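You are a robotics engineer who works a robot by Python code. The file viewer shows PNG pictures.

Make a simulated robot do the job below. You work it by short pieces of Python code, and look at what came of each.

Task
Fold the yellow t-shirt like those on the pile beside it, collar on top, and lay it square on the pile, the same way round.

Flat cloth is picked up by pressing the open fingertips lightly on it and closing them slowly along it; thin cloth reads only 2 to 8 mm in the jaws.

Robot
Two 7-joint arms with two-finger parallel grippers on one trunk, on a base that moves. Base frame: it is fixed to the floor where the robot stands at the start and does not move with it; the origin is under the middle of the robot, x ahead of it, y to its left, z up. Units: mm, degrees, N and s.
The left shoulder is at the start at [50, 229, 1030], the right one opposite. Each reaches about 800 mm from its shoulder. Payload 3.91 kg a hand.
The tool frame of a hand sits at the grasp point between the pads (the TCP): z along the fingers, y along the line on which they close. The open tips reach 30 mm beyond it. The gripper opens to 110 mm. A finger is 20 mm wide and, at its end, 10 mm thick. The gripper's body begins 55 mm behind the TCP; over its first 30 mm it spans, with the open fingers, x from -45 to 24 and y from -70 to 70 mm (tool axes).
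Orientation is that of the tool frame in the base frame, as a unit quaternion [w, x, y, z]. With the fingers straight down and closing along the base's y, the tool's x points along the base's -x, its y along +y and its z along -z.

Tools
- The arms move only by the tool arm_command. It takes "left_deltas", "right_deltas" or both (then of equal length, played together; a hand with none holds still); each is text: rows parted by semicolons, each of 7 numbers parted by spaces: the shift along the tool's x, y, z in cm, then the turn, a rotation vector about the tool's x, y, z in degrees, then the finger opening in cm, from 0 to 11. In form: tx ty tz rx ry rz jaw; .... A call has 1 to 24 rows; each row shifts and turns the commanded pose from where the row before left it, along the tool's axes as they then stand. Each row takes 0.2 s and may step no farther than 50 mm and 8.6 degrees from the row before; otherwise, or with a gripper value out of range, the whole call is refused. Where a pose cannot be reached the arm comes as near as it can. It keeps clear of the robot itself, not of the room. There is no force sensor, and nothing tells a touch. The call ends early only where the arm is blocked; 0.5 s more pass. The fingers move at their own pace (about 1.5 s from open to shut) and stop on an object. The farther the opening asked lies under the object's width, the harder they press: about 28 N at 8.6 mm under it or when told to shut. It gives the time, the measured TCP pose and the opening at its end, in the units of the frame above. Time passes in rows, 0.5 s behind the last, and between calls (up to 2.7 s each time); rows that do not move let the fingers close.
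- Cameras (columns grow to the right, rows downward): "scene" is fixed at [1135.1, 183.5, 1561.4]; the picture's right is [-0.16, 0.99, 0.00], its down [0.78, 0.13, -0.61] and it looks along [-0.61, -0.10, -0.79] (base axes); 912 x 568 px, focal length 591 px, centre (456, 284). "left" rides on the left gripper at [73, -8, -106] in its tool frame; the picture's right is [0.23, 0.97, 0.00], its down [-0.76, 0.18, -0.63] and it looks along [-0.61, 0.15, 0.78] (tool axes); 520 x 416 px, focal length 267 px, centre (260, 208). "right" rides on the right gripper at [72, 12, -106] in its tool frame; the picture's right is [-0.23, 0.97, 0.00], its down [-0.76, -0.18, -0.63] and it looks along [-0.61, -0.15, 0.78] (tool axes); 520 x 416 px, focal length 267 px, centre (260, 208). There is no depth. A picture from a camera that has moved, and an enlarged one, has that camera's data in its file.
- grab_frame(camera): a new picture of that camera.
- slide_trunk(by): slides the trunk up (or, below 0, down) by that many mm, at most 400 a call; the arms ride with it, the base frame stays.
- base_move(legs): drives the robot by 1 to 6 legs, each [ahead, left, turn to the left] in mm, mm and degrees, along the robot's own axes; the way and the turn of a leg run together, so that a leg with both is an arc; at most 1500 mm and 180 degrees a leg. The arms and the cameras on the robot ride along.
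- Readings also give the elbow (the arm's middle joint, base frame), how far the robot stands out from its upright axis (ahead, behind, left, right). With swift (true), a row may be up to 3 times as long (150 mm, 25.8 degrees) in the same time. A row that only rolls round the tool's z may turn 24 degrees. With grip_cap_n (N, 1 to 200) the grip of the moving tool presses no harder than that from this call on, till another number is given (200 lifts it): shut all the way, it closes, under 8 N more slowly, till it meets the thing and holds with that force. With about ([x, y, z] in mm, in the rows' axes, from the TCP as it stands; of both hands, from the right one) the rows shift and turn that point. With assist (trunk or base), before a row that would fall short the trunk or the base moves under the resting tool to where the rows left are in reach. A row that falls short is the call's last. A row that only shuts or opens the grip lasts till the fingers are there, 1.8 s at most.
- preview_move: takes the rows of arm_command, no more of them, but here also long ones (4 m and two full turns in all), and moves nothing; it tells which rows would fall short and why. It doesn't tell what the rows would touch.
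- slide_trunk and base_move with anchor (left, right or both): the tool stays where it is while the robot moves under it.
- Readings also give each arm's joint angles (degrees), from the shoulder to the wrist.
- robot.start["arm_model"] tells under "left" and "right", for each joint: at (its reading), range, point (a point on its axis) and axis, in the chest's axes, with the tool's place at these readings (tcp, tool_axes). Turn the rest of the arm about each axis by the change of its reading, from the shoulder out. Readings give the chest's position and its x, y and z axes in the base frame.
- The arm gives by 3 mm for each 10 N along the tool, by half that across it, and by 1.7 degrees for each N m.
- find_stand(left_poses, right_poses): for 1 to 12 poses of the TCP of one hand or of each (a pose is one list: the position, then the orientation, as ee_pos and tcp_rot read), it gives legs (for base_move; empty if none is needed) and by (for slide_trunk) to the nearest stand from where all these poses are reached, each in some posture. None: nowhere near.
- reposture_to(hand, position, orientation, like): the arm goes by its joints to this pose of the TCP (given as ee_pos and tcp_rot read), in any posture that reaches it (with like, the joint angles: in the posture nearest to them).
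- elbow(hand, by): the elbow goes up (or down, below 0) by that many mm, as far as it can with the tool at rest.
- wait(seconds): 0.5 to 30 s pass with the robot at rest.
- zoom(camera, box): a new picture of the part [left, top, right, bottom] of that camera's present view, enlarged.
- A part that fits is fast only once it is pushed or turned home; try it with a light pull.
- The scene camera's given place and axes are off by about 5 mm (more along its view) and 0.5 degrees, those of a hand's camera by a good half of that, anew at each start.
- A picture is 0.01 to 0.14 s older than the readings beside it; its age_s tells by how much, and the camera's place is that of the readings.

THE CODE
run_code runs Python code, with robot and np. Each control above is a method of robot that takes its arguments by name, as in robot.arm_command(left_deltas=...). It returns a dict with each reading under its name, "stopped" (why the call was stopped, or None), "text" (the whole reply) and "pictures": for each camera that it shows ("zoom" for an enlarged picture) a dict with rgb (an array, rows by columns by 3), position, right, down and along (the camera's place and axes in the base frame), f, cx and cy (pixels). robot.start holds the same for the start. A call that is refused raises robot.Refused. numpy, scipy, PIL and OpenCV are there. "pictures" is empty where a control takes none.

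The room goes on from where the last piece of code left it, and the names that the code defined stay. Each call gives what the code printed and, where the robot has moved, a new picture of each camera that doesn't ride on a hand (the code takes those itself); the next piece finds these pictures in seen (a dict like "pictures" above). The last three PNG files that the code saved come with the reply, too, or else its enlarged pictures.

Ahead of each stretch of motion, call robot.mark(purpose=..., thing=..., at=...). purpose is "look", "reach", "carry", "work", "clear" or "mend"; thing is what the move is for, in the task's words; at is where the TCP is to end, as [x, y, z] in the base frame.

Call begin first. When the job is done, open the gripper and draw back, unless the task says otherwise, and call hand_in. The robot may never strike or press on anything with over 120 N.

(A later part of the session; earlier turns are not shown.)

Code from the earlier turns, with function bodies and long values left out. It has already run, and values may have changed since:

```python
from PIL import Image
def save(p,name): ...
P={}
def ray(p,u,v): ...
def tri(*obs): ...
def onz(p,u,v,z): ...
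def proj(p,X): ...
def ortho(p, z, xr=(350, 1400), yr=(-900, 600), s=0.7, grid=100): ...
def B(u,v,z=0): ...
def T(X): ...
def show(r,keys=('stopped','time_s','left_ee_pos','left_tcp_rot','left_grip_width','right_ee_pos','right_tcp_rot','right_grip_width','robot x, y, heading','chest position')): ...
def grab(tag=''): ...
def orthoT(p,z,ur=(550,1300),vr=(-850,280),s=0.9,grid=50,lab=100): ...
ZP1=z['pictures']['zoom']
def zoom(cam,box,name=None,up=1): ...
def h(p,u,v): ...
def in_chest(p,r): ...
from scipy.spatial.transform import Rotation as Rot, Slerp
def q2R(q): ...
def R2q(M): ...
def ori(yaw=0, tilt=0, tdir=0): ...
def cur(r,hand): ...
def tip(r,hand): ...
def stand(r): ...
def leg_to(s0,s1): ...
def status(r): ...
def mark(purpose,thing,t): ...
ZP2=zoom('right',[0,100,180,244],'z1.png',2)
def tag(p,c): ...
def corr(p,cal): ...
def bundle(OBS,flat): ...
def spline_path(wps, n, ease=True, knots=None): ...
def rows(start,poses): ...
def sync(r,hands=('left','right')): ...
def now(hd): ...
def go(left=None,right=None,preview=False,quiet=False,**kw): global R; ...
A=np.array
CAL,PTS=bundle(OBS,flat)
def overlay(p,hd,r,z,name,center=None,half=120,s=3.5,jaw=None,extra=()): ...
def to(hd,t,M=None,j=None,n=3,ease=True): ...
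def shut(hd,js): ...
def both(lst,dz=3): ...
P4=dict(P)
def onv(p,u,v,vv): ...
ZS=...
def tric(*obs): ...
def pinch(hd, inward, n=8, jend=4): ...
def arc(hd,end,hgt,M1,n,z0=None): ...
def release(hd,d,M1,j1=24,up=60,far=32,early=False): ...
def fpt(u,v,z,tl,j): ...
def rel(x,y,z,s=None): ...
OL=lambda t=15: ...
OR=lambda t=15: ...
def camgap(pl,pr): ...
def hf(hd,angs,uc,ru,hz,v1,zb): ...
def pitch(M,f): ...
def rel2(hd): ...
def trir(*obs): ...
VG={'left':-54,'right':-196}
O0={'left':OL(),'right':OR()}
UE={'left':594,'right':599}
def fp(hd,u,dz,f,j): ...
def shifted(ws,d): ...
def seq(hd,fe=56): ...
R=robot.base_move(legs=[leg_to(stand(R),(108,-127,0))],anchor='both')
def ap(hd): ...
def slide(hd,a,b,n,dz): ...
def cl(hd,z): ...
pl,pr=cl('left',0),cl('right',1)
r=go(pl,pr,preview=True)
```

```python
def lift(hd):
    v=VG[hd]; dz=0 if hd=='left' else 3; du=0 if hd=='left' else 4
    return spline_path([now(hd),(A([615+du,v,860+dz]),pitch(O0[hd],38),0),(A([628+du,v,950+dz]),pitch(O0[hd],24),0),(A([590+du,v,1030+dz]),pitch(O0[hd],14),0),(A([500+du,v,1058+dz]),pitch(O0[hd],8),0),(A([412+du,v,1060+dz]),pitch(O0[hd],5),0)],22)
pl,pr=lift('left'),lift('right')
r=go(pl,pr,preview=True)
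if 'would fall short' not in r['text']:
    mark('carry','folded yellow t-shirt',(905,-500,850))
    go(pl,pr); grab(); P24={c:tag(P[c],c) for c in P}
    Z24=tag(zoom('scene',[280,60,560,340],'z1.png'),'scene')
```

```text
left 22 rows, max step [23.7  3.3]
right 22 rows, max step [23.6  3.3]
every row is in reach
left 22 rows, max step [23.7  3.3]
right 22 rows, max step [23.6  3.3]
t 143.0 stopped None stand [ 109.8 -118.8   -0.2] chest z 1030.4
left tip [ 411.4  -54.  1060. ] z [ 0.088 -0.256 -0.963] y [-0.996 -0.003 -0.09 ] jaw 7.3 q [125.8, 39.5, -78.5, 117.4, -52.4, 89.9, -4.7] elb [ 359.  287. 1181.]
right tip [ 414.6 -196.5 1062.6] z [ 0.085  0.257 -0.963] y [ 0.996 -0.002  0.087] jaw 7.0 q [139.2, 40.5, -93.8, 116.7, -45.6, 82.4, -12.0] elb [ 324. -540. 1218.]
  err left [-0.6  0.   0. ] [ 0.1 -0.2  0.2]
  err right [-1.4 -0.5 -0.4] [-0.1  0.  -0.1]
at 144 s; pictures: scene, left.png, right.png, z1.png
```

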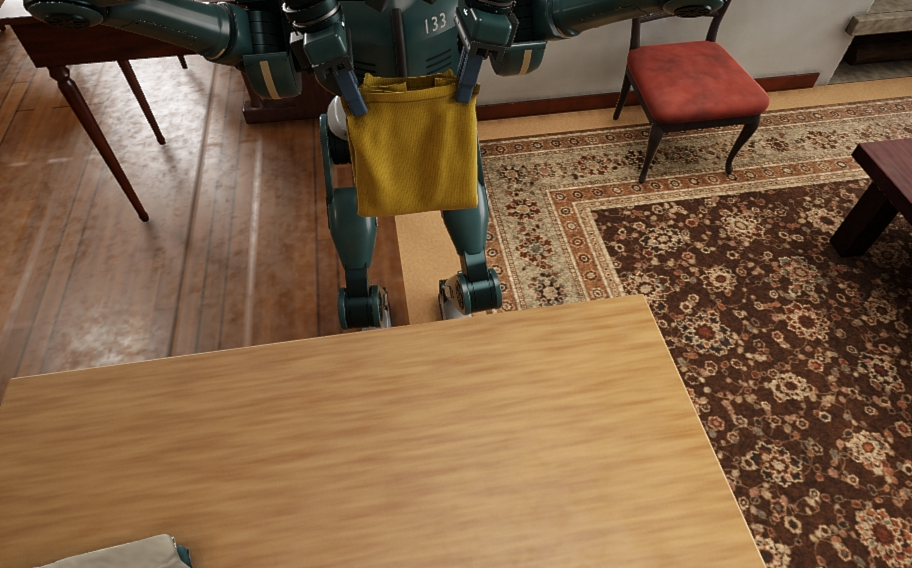

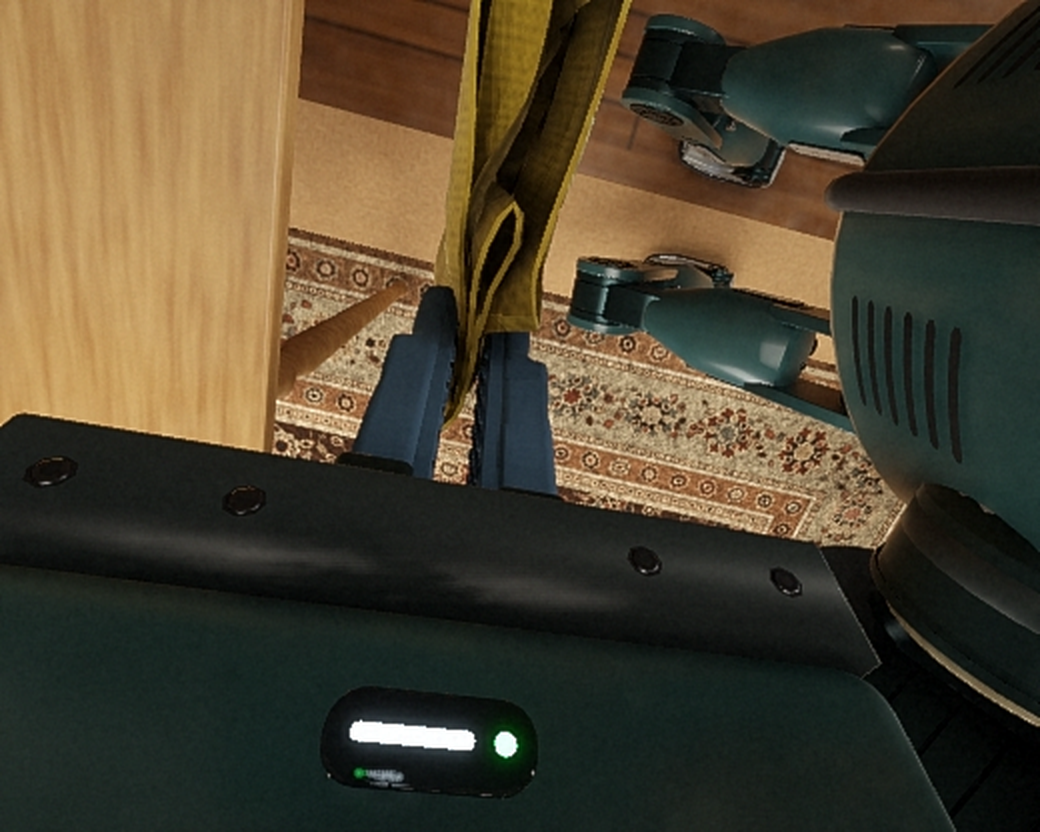

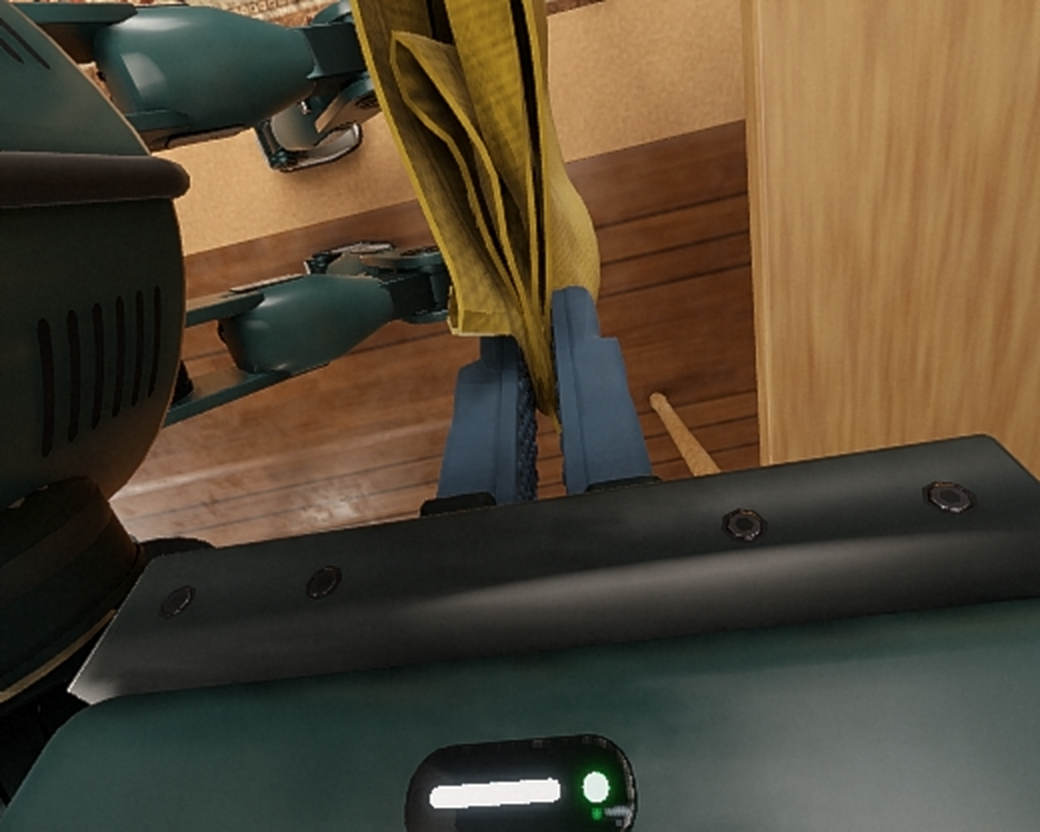

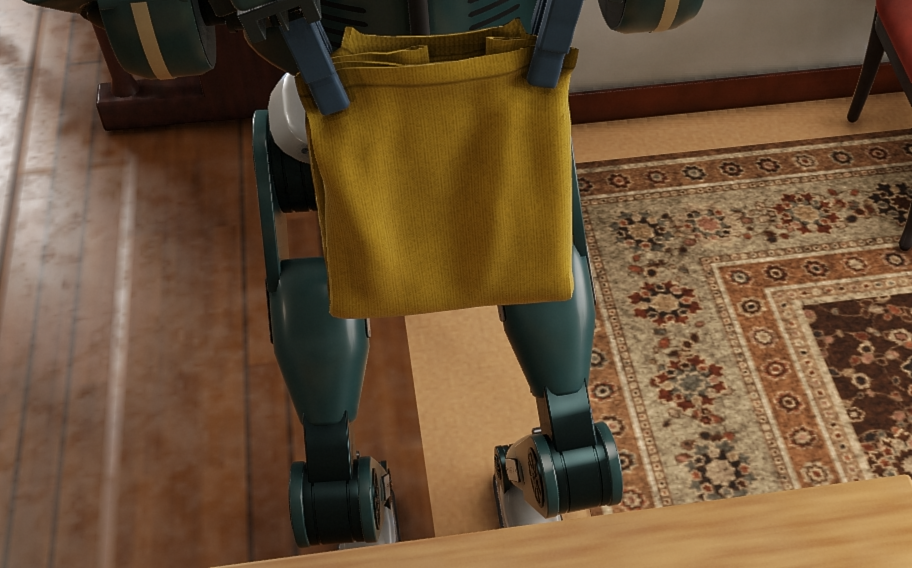

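```python
def onu(p,u,v,uu):
    o,d=ray(p,u,v); o=T(o);d=T(d); return o+d*(uu-o[0])/d[0]
q=corr(Z24,CAL)
print('bottom',onu(q,333,316,418).round(0),onu(q,572,299,418).round(0),'fingertips',onu(q,335,115,421).round(0),onu(q,542,88,421).round(0),'neck',onu(q,349,27,405).round(0),onu(q,517,20,405).round(0))
s0=stand(R); w1=A([653,-1110,70]); w2=A([975,-1005,91.5])
legs=[leg_to(s0,w1),leg_to(w1,w2)]; print(legs)
R=robot.base_move(legs=legs); status(R); sync(R)
grab(); P25={c:tag(P[c],c) for c in P}
```

```text
bottom [ 418. -225.  853.] [418. -24. 842.] fingertips [ 421. -200. 1051.] [ 421.  -54. 1057.] neck [ 405. -183. 1107.] [ 405.  -69. 1102.]
[[-129.6, -1197.2, 70.2], [156.3, -302.7, 21.5]]
t 157.1 stopped None stand [  970.7 -1052.     89.3] chest z 1030.4
left tip [ 907.3 -748.7 1059.5] z [ 0.257  0.079 -0.963] y [-0.016 -0.996 -0.086] jaw 7.0 q [125.7, 39.4, -78.5, 117.2, -52.3, 89.9, -4.9] elb [ 565. -795. 1181.]
right tip [1049.7 -747.6 1062.4] z [-0.259  0.088 -0.962] y [0.022 0.996 0.085] jaw 7.0 q [139.1, 40.6, -93.9, 116.6, -45.6, 82.5, -12.0] elb [1391. -845. 1217.]
at 158 s; pictures: scene, left.png, right.png
```

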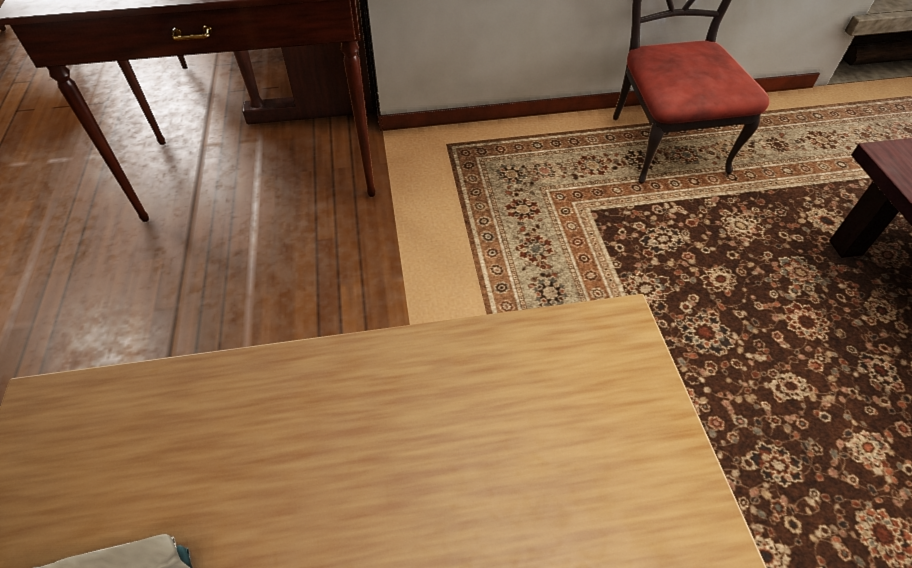

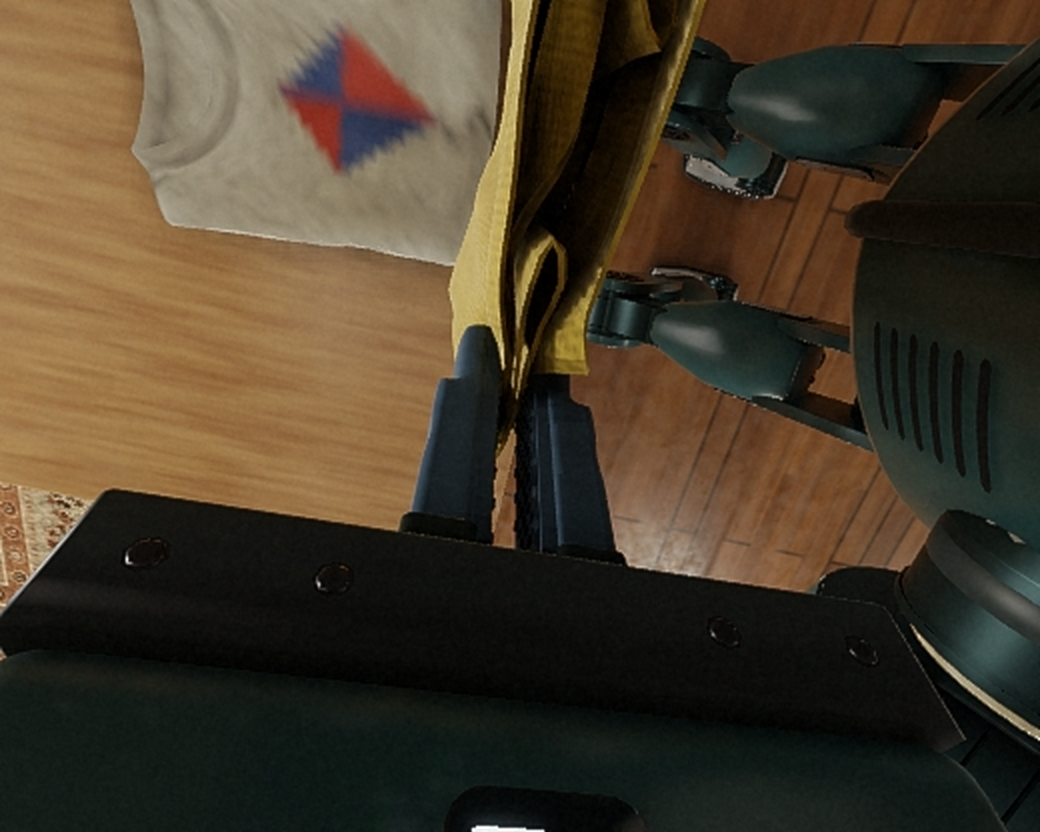

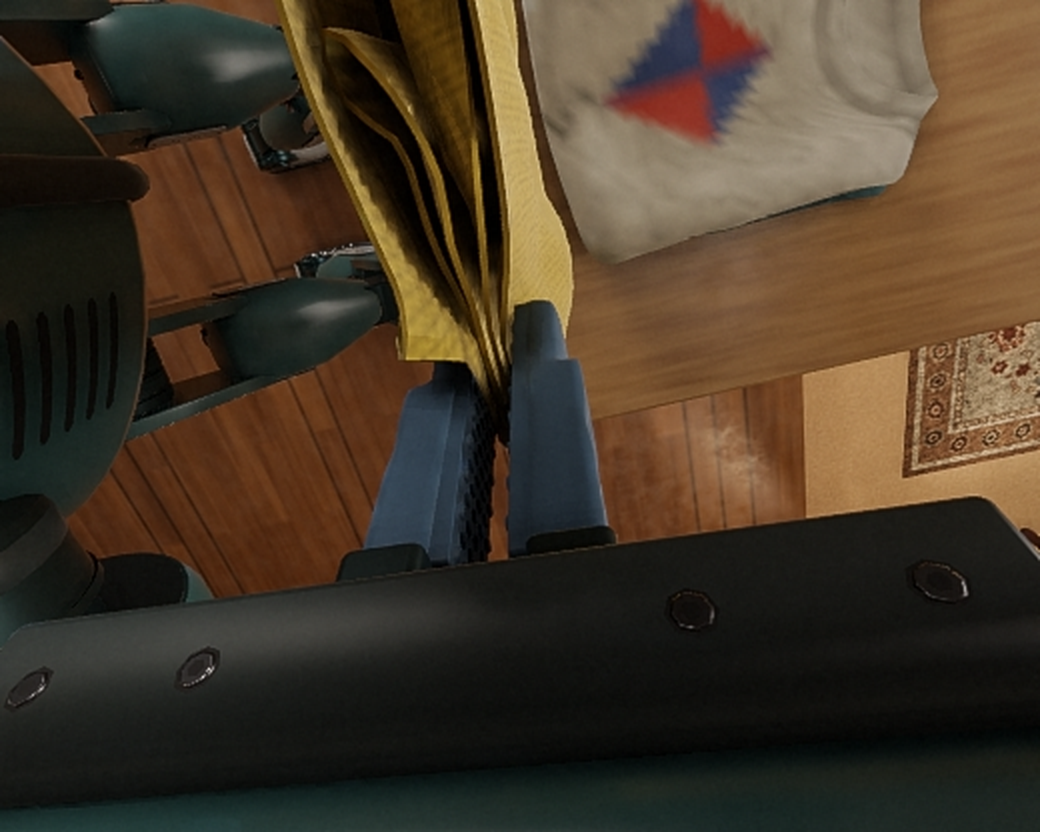

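```python
for c in ('left','right'):
    p=P25[c]; M=q2R(R[c+'_tcp_rot']); o=A(R[c+'_ee_pos']); j=R[c+'_grip_width']
    print(c,'cam in tool',(M.T@(p['position']-o)).round(1),[(proj(p,o+M@A([x,y,30]))*2).round(0).tolist() for y in (-j/2,j/2) for x in (10,-10)])
ZL25=tag(zoom('left',[50,0,260,168],'z1.png',2),'left'); ZR25=tag(zoom('right',[260,0,470,168],'z2.png',2),'right')
ims=[orthoT(p,812,ur=(840,1120),vr=(-760,-420),s=2,grid=20,lab=40) for p in (ZL25,ZR25)]
Image.fromarray(np.hstack(ims)).save('o.png')
print('kite c',trir(h(P25['left'],342,104),h(P25['right'],702,69)),'bot',trir(h(P25['left'],434,120),h(P25['right'],607,103)),'top',trir(h(P25['left'],279,93),h(P25['right'],773,51)))
print('kite far',trir(h(P25['left'],346,29),h(P25['right'],713,143)))
```

```text
left cam in tool [ 76.2 -15.7 -97.8] [[506.0, 318.0], [490.0, 379.0], [531.0, 324.0], [514.0, 384.0]]
right cam in tool [ 68.9  21.6 -93.9] [[473.0, 304.0], [494.0, 368.0], [500.0, 298.0], [518.0, 363.0]]
kite c (array([ 977. , -599.9,  793.2]), [7.5, 7.5]) bot (array([ 980.7, -661.7,  785.7]), [6.8, 6.8]) top (array([ 976.2, -550.3,  781.4]), [9.4, 9.4])
kite far (array([1021.8, -595.2,  784.8]), [8.4, 8.4])
at 158 s; pictures: z1.png, z2.png, o.png
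```

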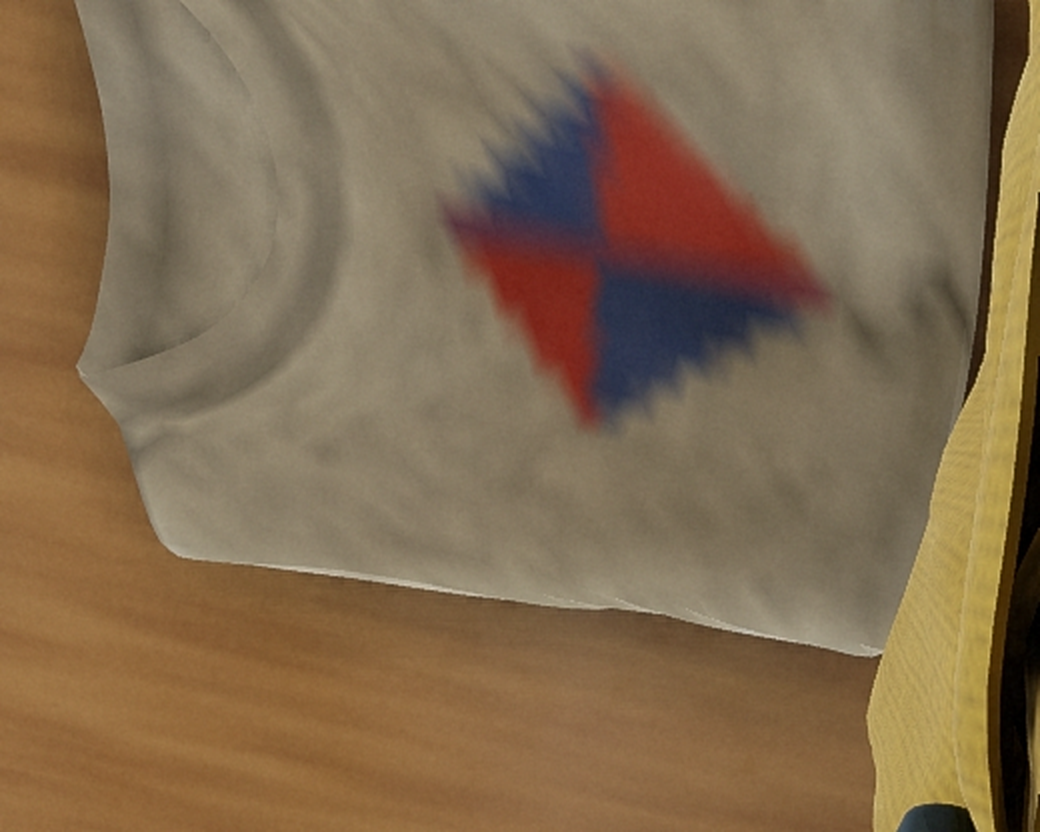

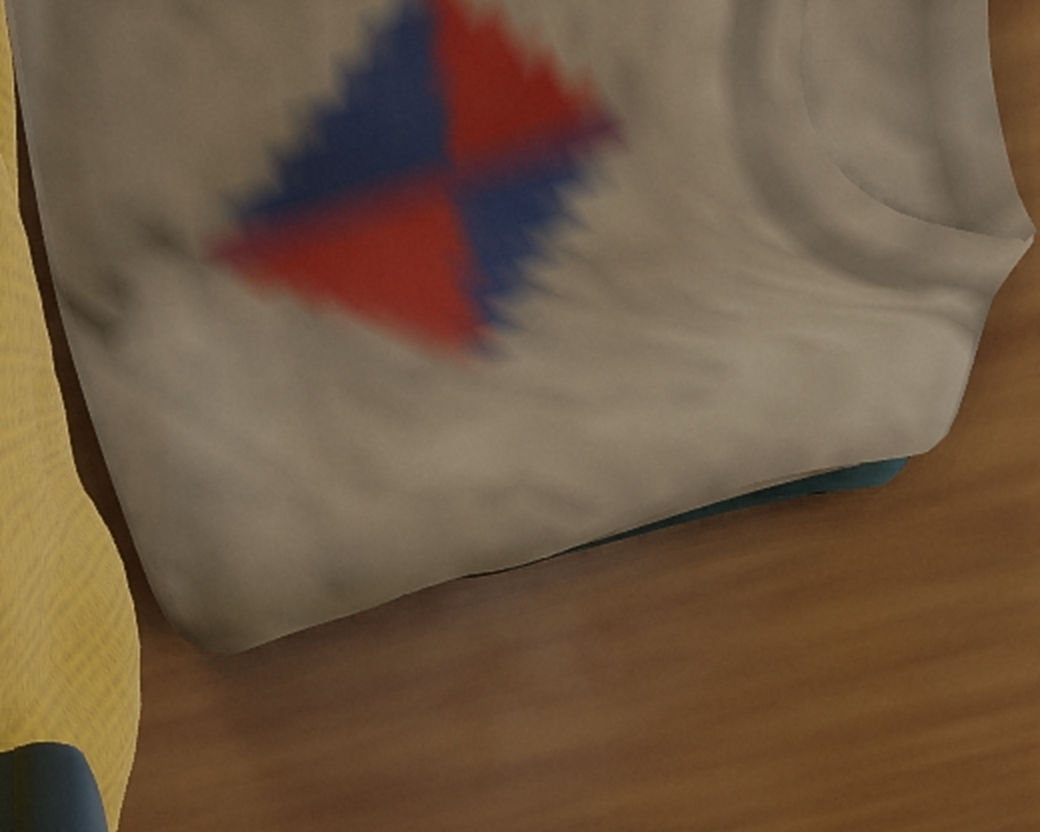

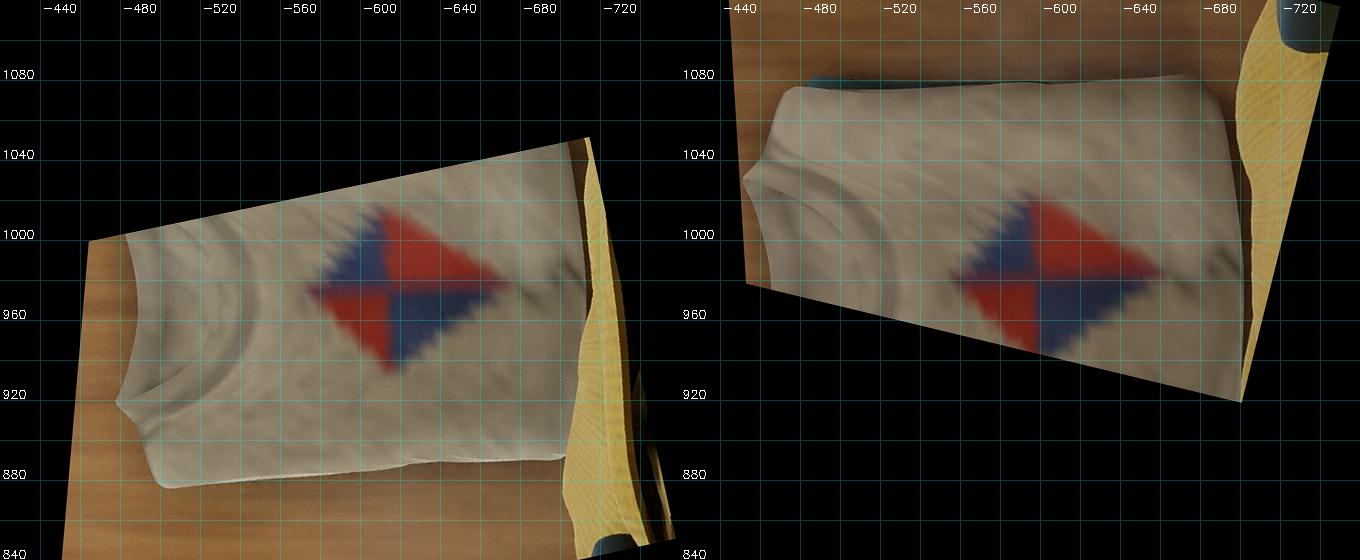

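```python
for nm,o in (('kite c',(h(P25['left'],342,104),h(P25['right'],702,69),h(ZP2,408,478))),('bot',(h(P25['left'],434,120),h(P25['right'],607,103),h(ZP2,250,521))),('neck near',(h(ZL25,78,371),h(ZP2,745,195))),('neck far',(h(ZR25,1033,238),(ZP1,456,237),h(P4['right'],75,522))),('far fold corner',(h(ZR25,215,653),h(ZP2,405,756))),('near shoulder',(h(ZL25,175,554),h(ZP2,535,73),(ZS,626,440)))):
    print(nm,tric(*o))
PC=A([981.,-590,0]); PA=92.5
ax=A([np.cos(np.radians(PA)),np.sin(np.radians(PA)),0]); lf=A([-ax[1],ax[0],0]); RZ=Rot.from_euler('z',PA,degrees=True).as_matrix()
def pp(hd,s,z,f,j=0,w=71,off=0):
    sg=1 if hd=='left' else -1
    return (PC+ax*s+lf*(sg*w+off)+[0,0,z+(0 if hd=='left' else 3)],RZ@pitch(O0[hd],f),j)
LAY=[(-138,1030,4),(-126,1010,2),(-100,998,0),(-62,973,-4),(-2,926,-10),(44,879,-15),(68,846,-19),(80,826,-22)]
r=go([pp('left',*w) for w in LAY]+[pp('left',105,870,-14)],[pp('right',*w) for w in LAY]+[pp('right',105,870,-14)],preview=True)
```

```text
kite c (array([ 977.1, -608.4,  810.2]), [2.1, 1.4, 2.0])
bot (array([ 980.9, -668.6,  808.8]), [2.2, 1.5, 1.7])
neck near (array([ 920.1, -465.2,  802.3]), [2.9, 2.9])
neck far (array([1029.6, -458.5,  802.8]), [3.8, 1.5, 4.4])
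far fold corner (array([1078.1, -684.2,  812.6]), [1.2, 1.2])
near shoulder (array([ 876.9, -495.4,  809.6]), [2.3, 2.3, 0.3])
left 9 rows, max step [78.8  8. ]
right 9 rows, max step [78.8  8. ]
every row is in reach
at 158 s; pictures: scene
```

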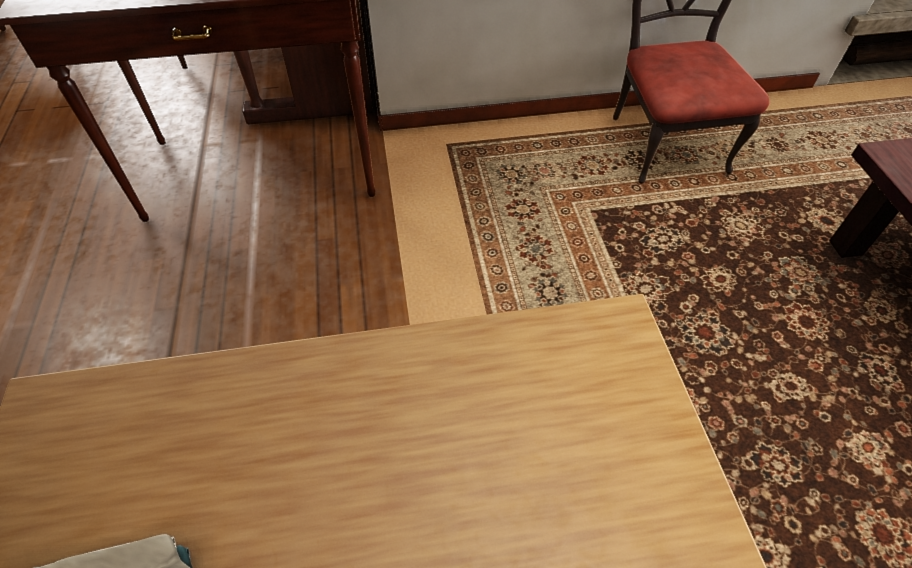

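```python
PC=A([980.,-590,0])
pl=spline_path([now('left')]+[pp('left',*w) for w in LAY[:4]],11); pr=spline_path([now('right')]+[pp('right',*w) for w in LAY[:4]],11)
mark('carry','folded yellow t-shirt onto the pile',(898,-502,853))
go(pl,pr); grab(); P26={c:tag(P[c],c) for c in P}
ims=[orthoT(corr(P26[c],CAL),815,ur=(840,1120),vr=(-760,-420),s=2,grid=20,lab=40) for c in ('left','right')]
Image.fromarray(np.hstack(ims)).save('o.png')
```

```text
left 11 rows, max step [15.8  1.5]
right 11 rows, max step [16.2  1.5]
t 160.6 stopped None stand [  970.3 -1052.2    89.3] chest z 1029.7
left tip [ 911.2 -655.9  972.9] z [ 0.26  -0.056 -0.964] y [ 0.039 -0.997  0.069] jaw 7.0 q [112.2, 36.1, -88.5, 104.7, -61.0, 86.0, -15.5] elb [ 580. -755. 1129.]
right tip [1052.4 -649.7  975.6] z [-0.257 -0.073 -0.964] y [-0.047  0.997 -0.063] jaw 7.0 q [122.2, 35.5, -101.7, 101.8, -52.5, 81.0, -29.5] elb [1368. -784. 1167.]
  err left [-0.6 -0.9 -0.1] [ 0.1  0.1 -0.2]
  err right [-1.2 -0.9 -0.4] [0.4 0.1 0.2]
at 161 s; pictures: scene, left.png, right.png, o.png
```

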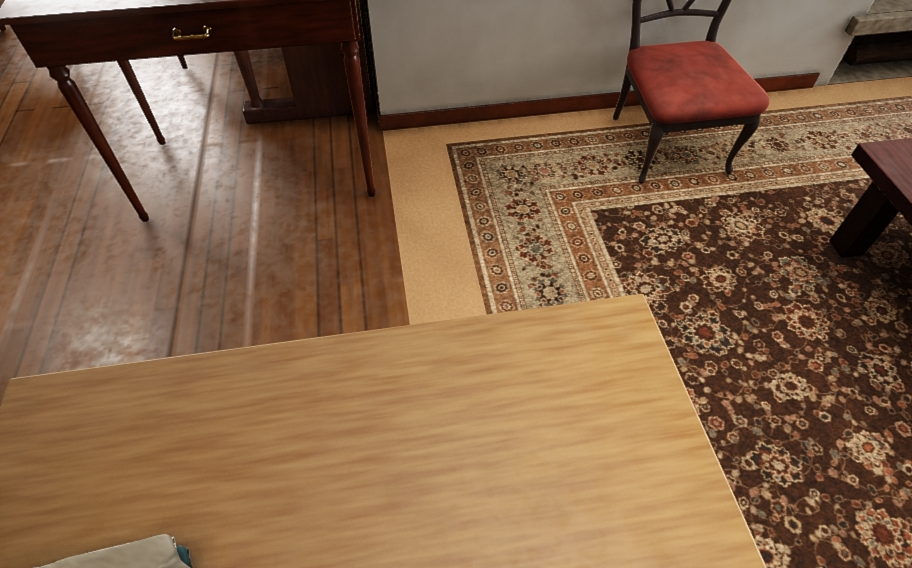

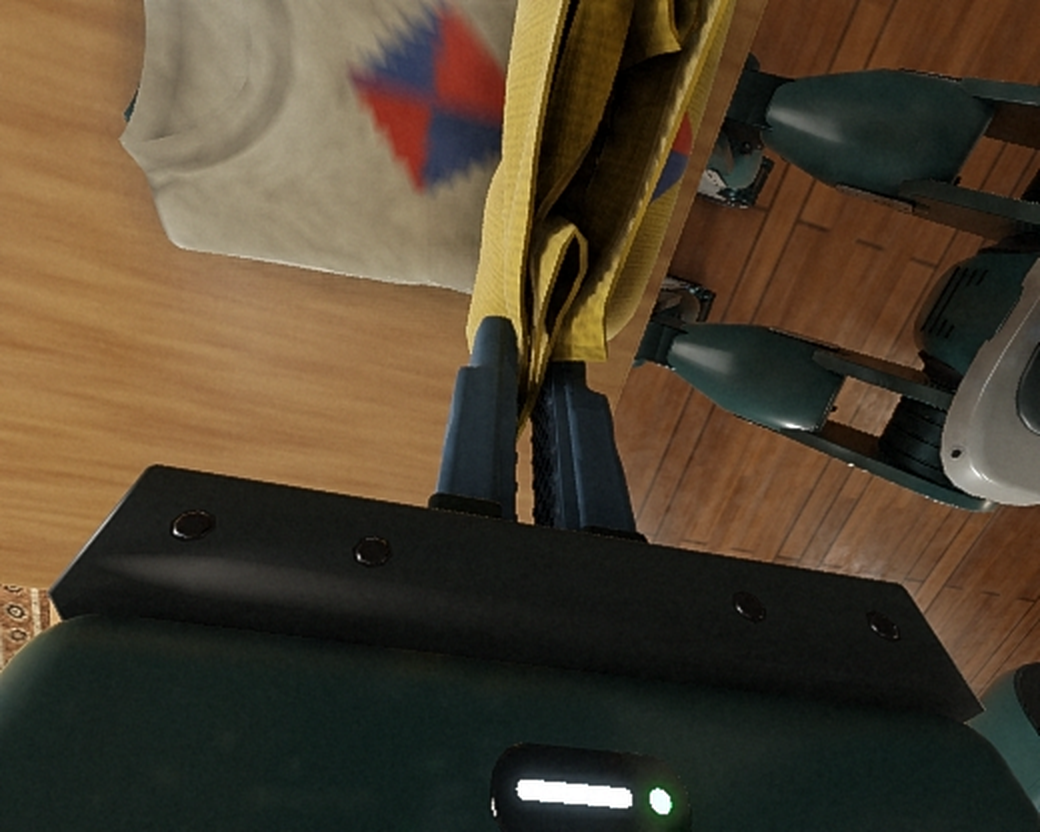

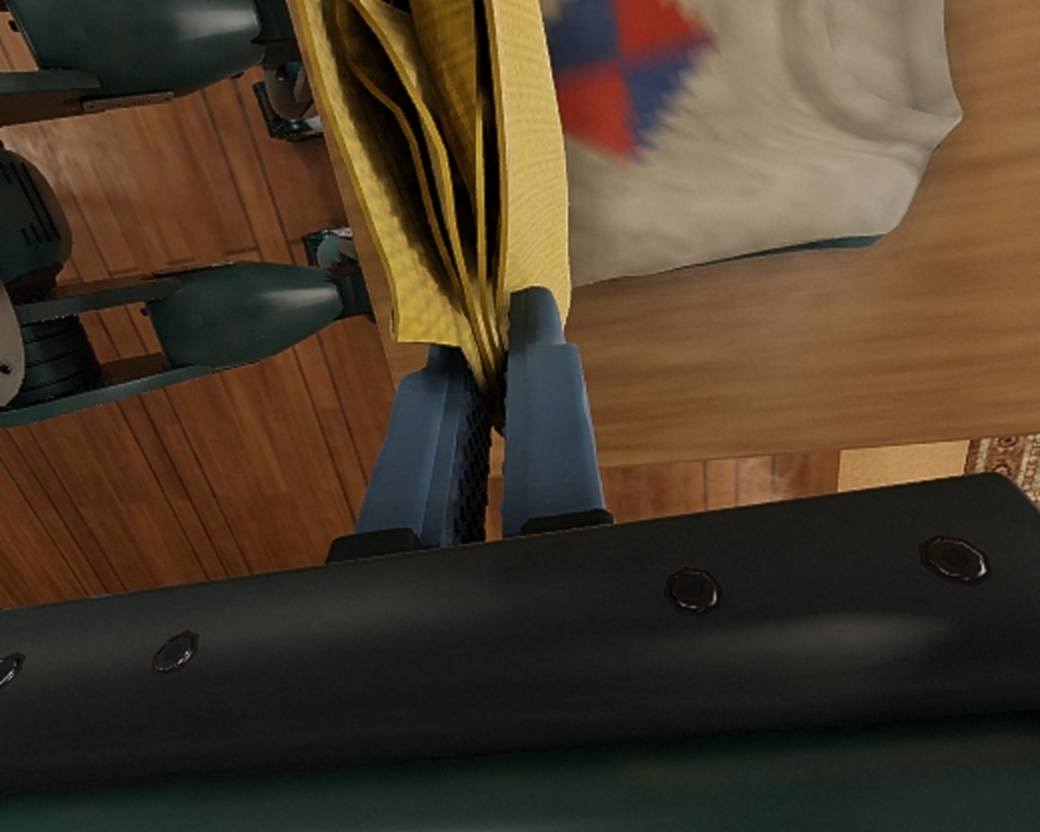

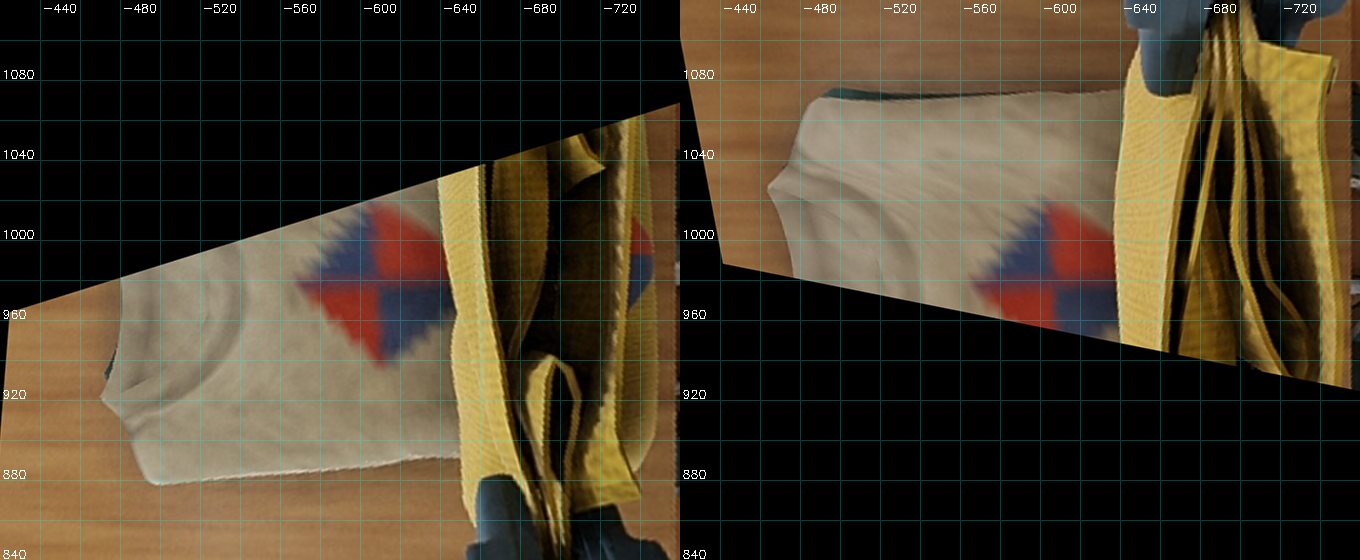

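```python
W2=[(-2,928,-10),(42,882,-15),(66,850,-19)]
pl=spline_path([now('left')]+[pp('left',*w) for w in W2],12); pr=spline_path([now('right')]+[pp('right',*w) for w in W2],12)
go(pl,pr); grab(); P27={c:tag(P[c],c) for c in P}
ims=[orthoT(corr(P27[c],CAL),818,ur=(840,1120),vr=(-760,-420),s=2,grid=20,lab=40) for c in ('left','right')]
Image.fromarray(np.hstack(ims)).save('o.png')
```

```text
left 12 rows, max step [18.6  1.8]
right 12 rows, max step [18.6  1.8]
t 163.6 stopped None stand [  970.3 -1052.2    89.3] chest z 1030.2
left tip [ 906.5 -527.4  850. ] z [ 0.274 -0.298 -0.914] y [ 0.043 -0.946  0.321] jaw 7.0 q [94.1, 19.4, -93.7, 59.8, -61.7, 92.5, -43.4] elb [ 664. -701. 1050.]
right tip [1047.7 -521.9  853.2] z [-0.245 -0.321 -0.915] y [-0.04   0.946 -0.321] jaw 7.0 q [99.7, 13.8, -106.5, 52.5, -51.1, 91.9, -54.8] elb [1261. -706. 1076.]
  err left [ 0.4 -0.2 -0. ] [ 0.3 -0.1  0.1]
  err right [-0.3 -0.9  0.2] [ 0.3 -0.  -0. ]
at 164 s; pictures: scene, left.png, right.png, o.png
```

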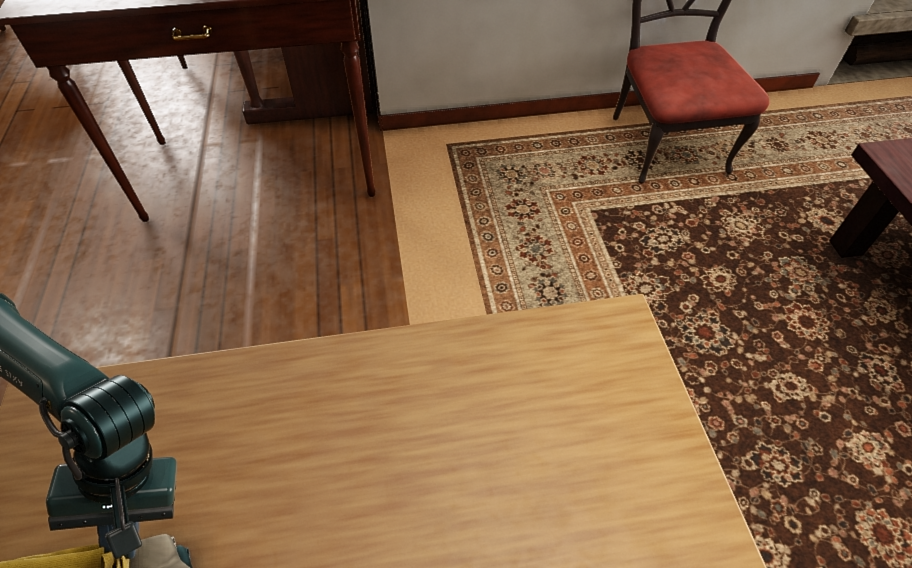

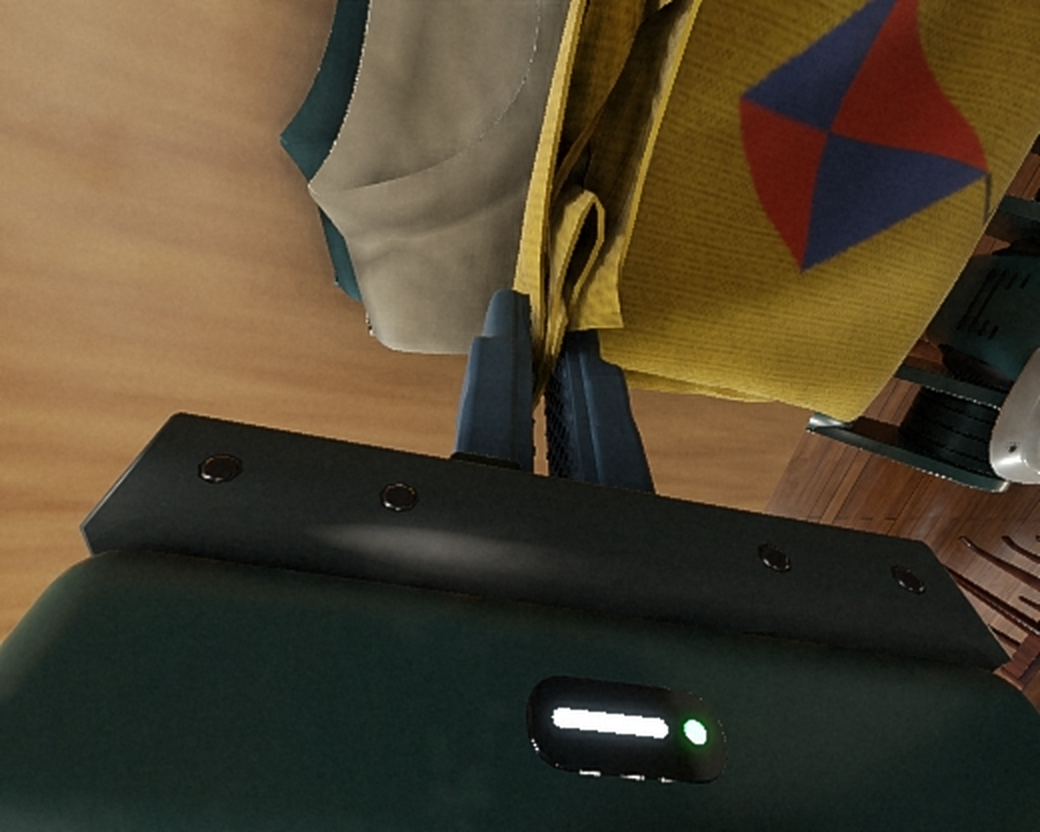

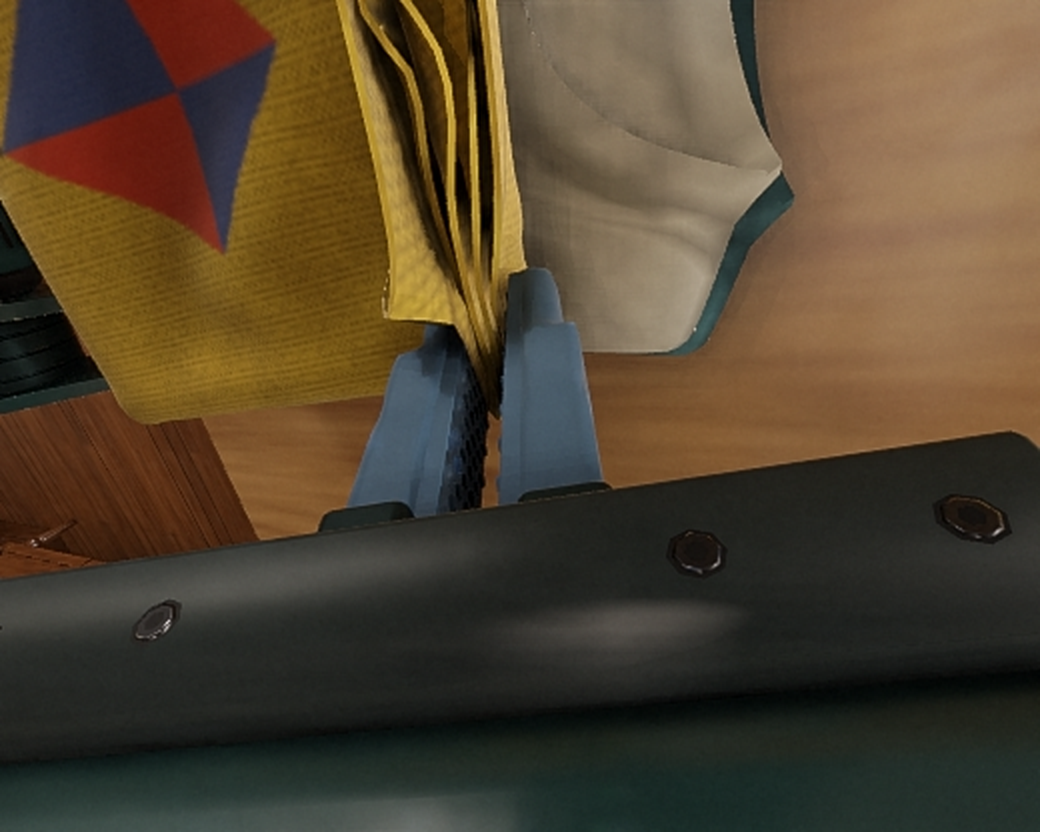

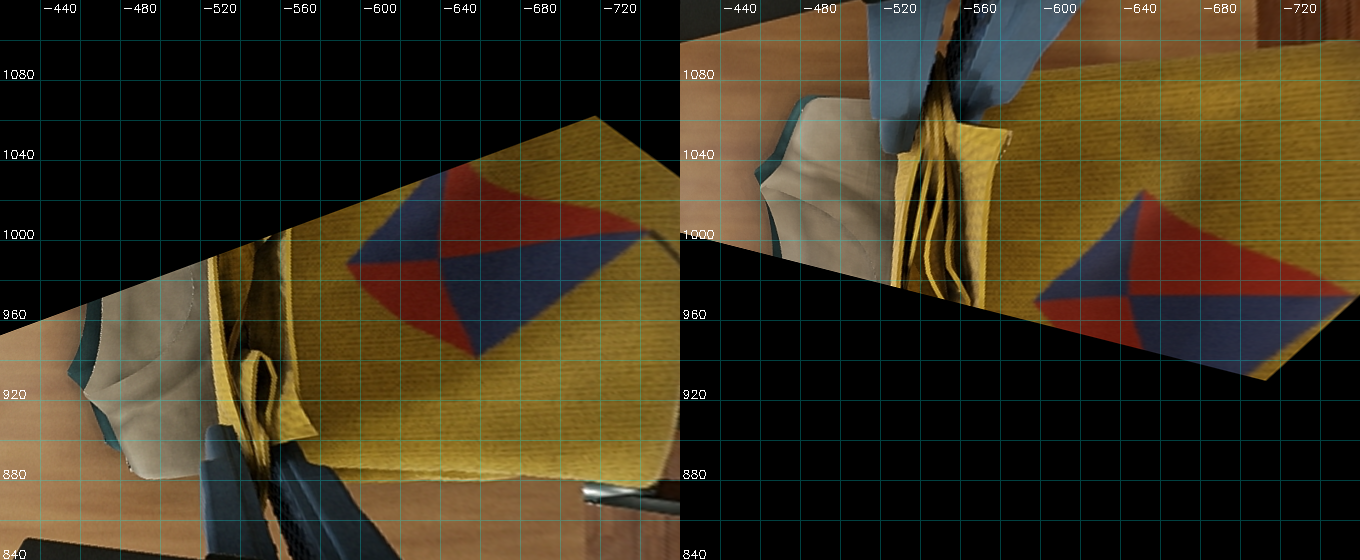

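```python
L_,R_=P27['left'],P27['right']
for nm,a,b in (('kite c',(829,134),(176,92)),('top',(740,97),(276,45)),('bot',(989,174),(2,153))):
    print(nm,tric(h(L_,*a),h(R_,*b)))
for nm,p,px in (('fold near corner',L_,(852,418)),('fold far corner',R_,(137,418))):
    print(nm,[T(onz(corr(p,CAL),px[0]/2,px[1]/2,z)).round(0).tolist() for z in (820,830,840,850)])
for nm,p,px,z in (('pile neck near',L_,(309,187),802),('pile neck far',R_,(782,168),802),('pile sh near',L_,(385,347),810),('pile sh far',R_,(680,350),810)):
    print(nm,T(onz(corr(p,CAL),px[0]/2,px[1]/2,z)).round(0),T(onz(p,px[0]/2,px[1]/2,z)).round(0))
Z27=tag(zoom('scene',[0,470,200,568],'z1.png'),'scene')
```

```text
kite c (array([ 981.1, -608.7,  847.5]), [0.8, 0.8])
top (array([ 979.2, -570.1,  847.7]), [1.0, 1.0])
bot (array([ 985.8, -664.9,  865.6]), [0.5, 0.5])
fold near corner [[879.0, -740.0, 820.0], [883.0, -723.0, 830.0], [886.0, -706.0, 840.0], [890.0, -689.0, 850.0]]
fold far corner [[1096.0, -755.0, 820.0], [1090.0, -736.0, 830.0], [1085.0, -716.0, 840.0], [1080.0, -697.0, 850.0]]
pile neck near [ 923. -463.  802.] [ 922. -467.  802.]
pile neck far [1027. -460.  802.] [1031. -453.  802.]
pile sh near [ 878. -492.  810.] [ 879. -495.  810.]
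pile sh far [1074. -487.  810.] [1078. -481.  810.]
at 167 s; pictures: z1.png
```

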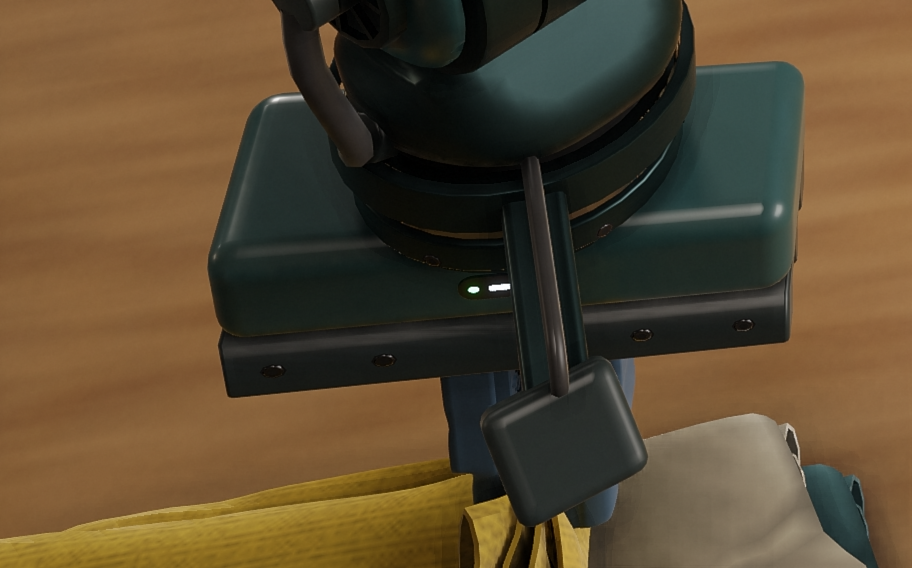

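```python
W3=[(76,838,-21),(83,827,-22)]
pl=spline_path([now('left')]+[pp('left',*w,off=1) for w in W3],5); pr=spline_path([now('right')]+[pp('right',*w,off=1) for w in W3],5)
r=go(pl,pr,preview=True)
if 'would fall short' not in r['text']:
    go(pl,pr); grab(); P28={c:tag(P[c],c) for c in P}
    Z28=tag(zoom('scene',[0,470,200,568],'z1.png'),'scene')
```

```text
left 5 rows, max step [7.9 0.9]
right 5 rows, max step [7.9 0.9]
every row is in reach
left 5 rows, max step [7.9 0.9]
right 5 rows, max step [7.9 0.9]
t 167.9 stopped None stand [  970.2 -1052.3    89.3] chest z 1030.5
left tip [ 904.5 -512.4  832.7] z [ 0.279 -0.356 -0.892] y [ 0.033 -0.925  0.379] jaw 8.3 q [91.2, 13.6, -93.9, 46.3, -60.9, 96.7, -50.3] elb [ 695. -694. 1036.]
right tip [1045.5 -507.2  834.7] z [-0.241 -0.378 -0.894] y [-0.039  0.924 -0.38 ] jaw 7.8 q [94.9, 5.8, -106.8, 35.1, -50.7, 98.5, -61.7] elb [1218. -697. 1051.]
  err left [ 0.  -2.2  5.7] [-0.3 -0.4 -0.3]
  err right [-0.8 -3.2  4.7] [-0.3 -0.1 -0. ]
at 168 s; pictures: scene, left.png, right.png, z1.png
```

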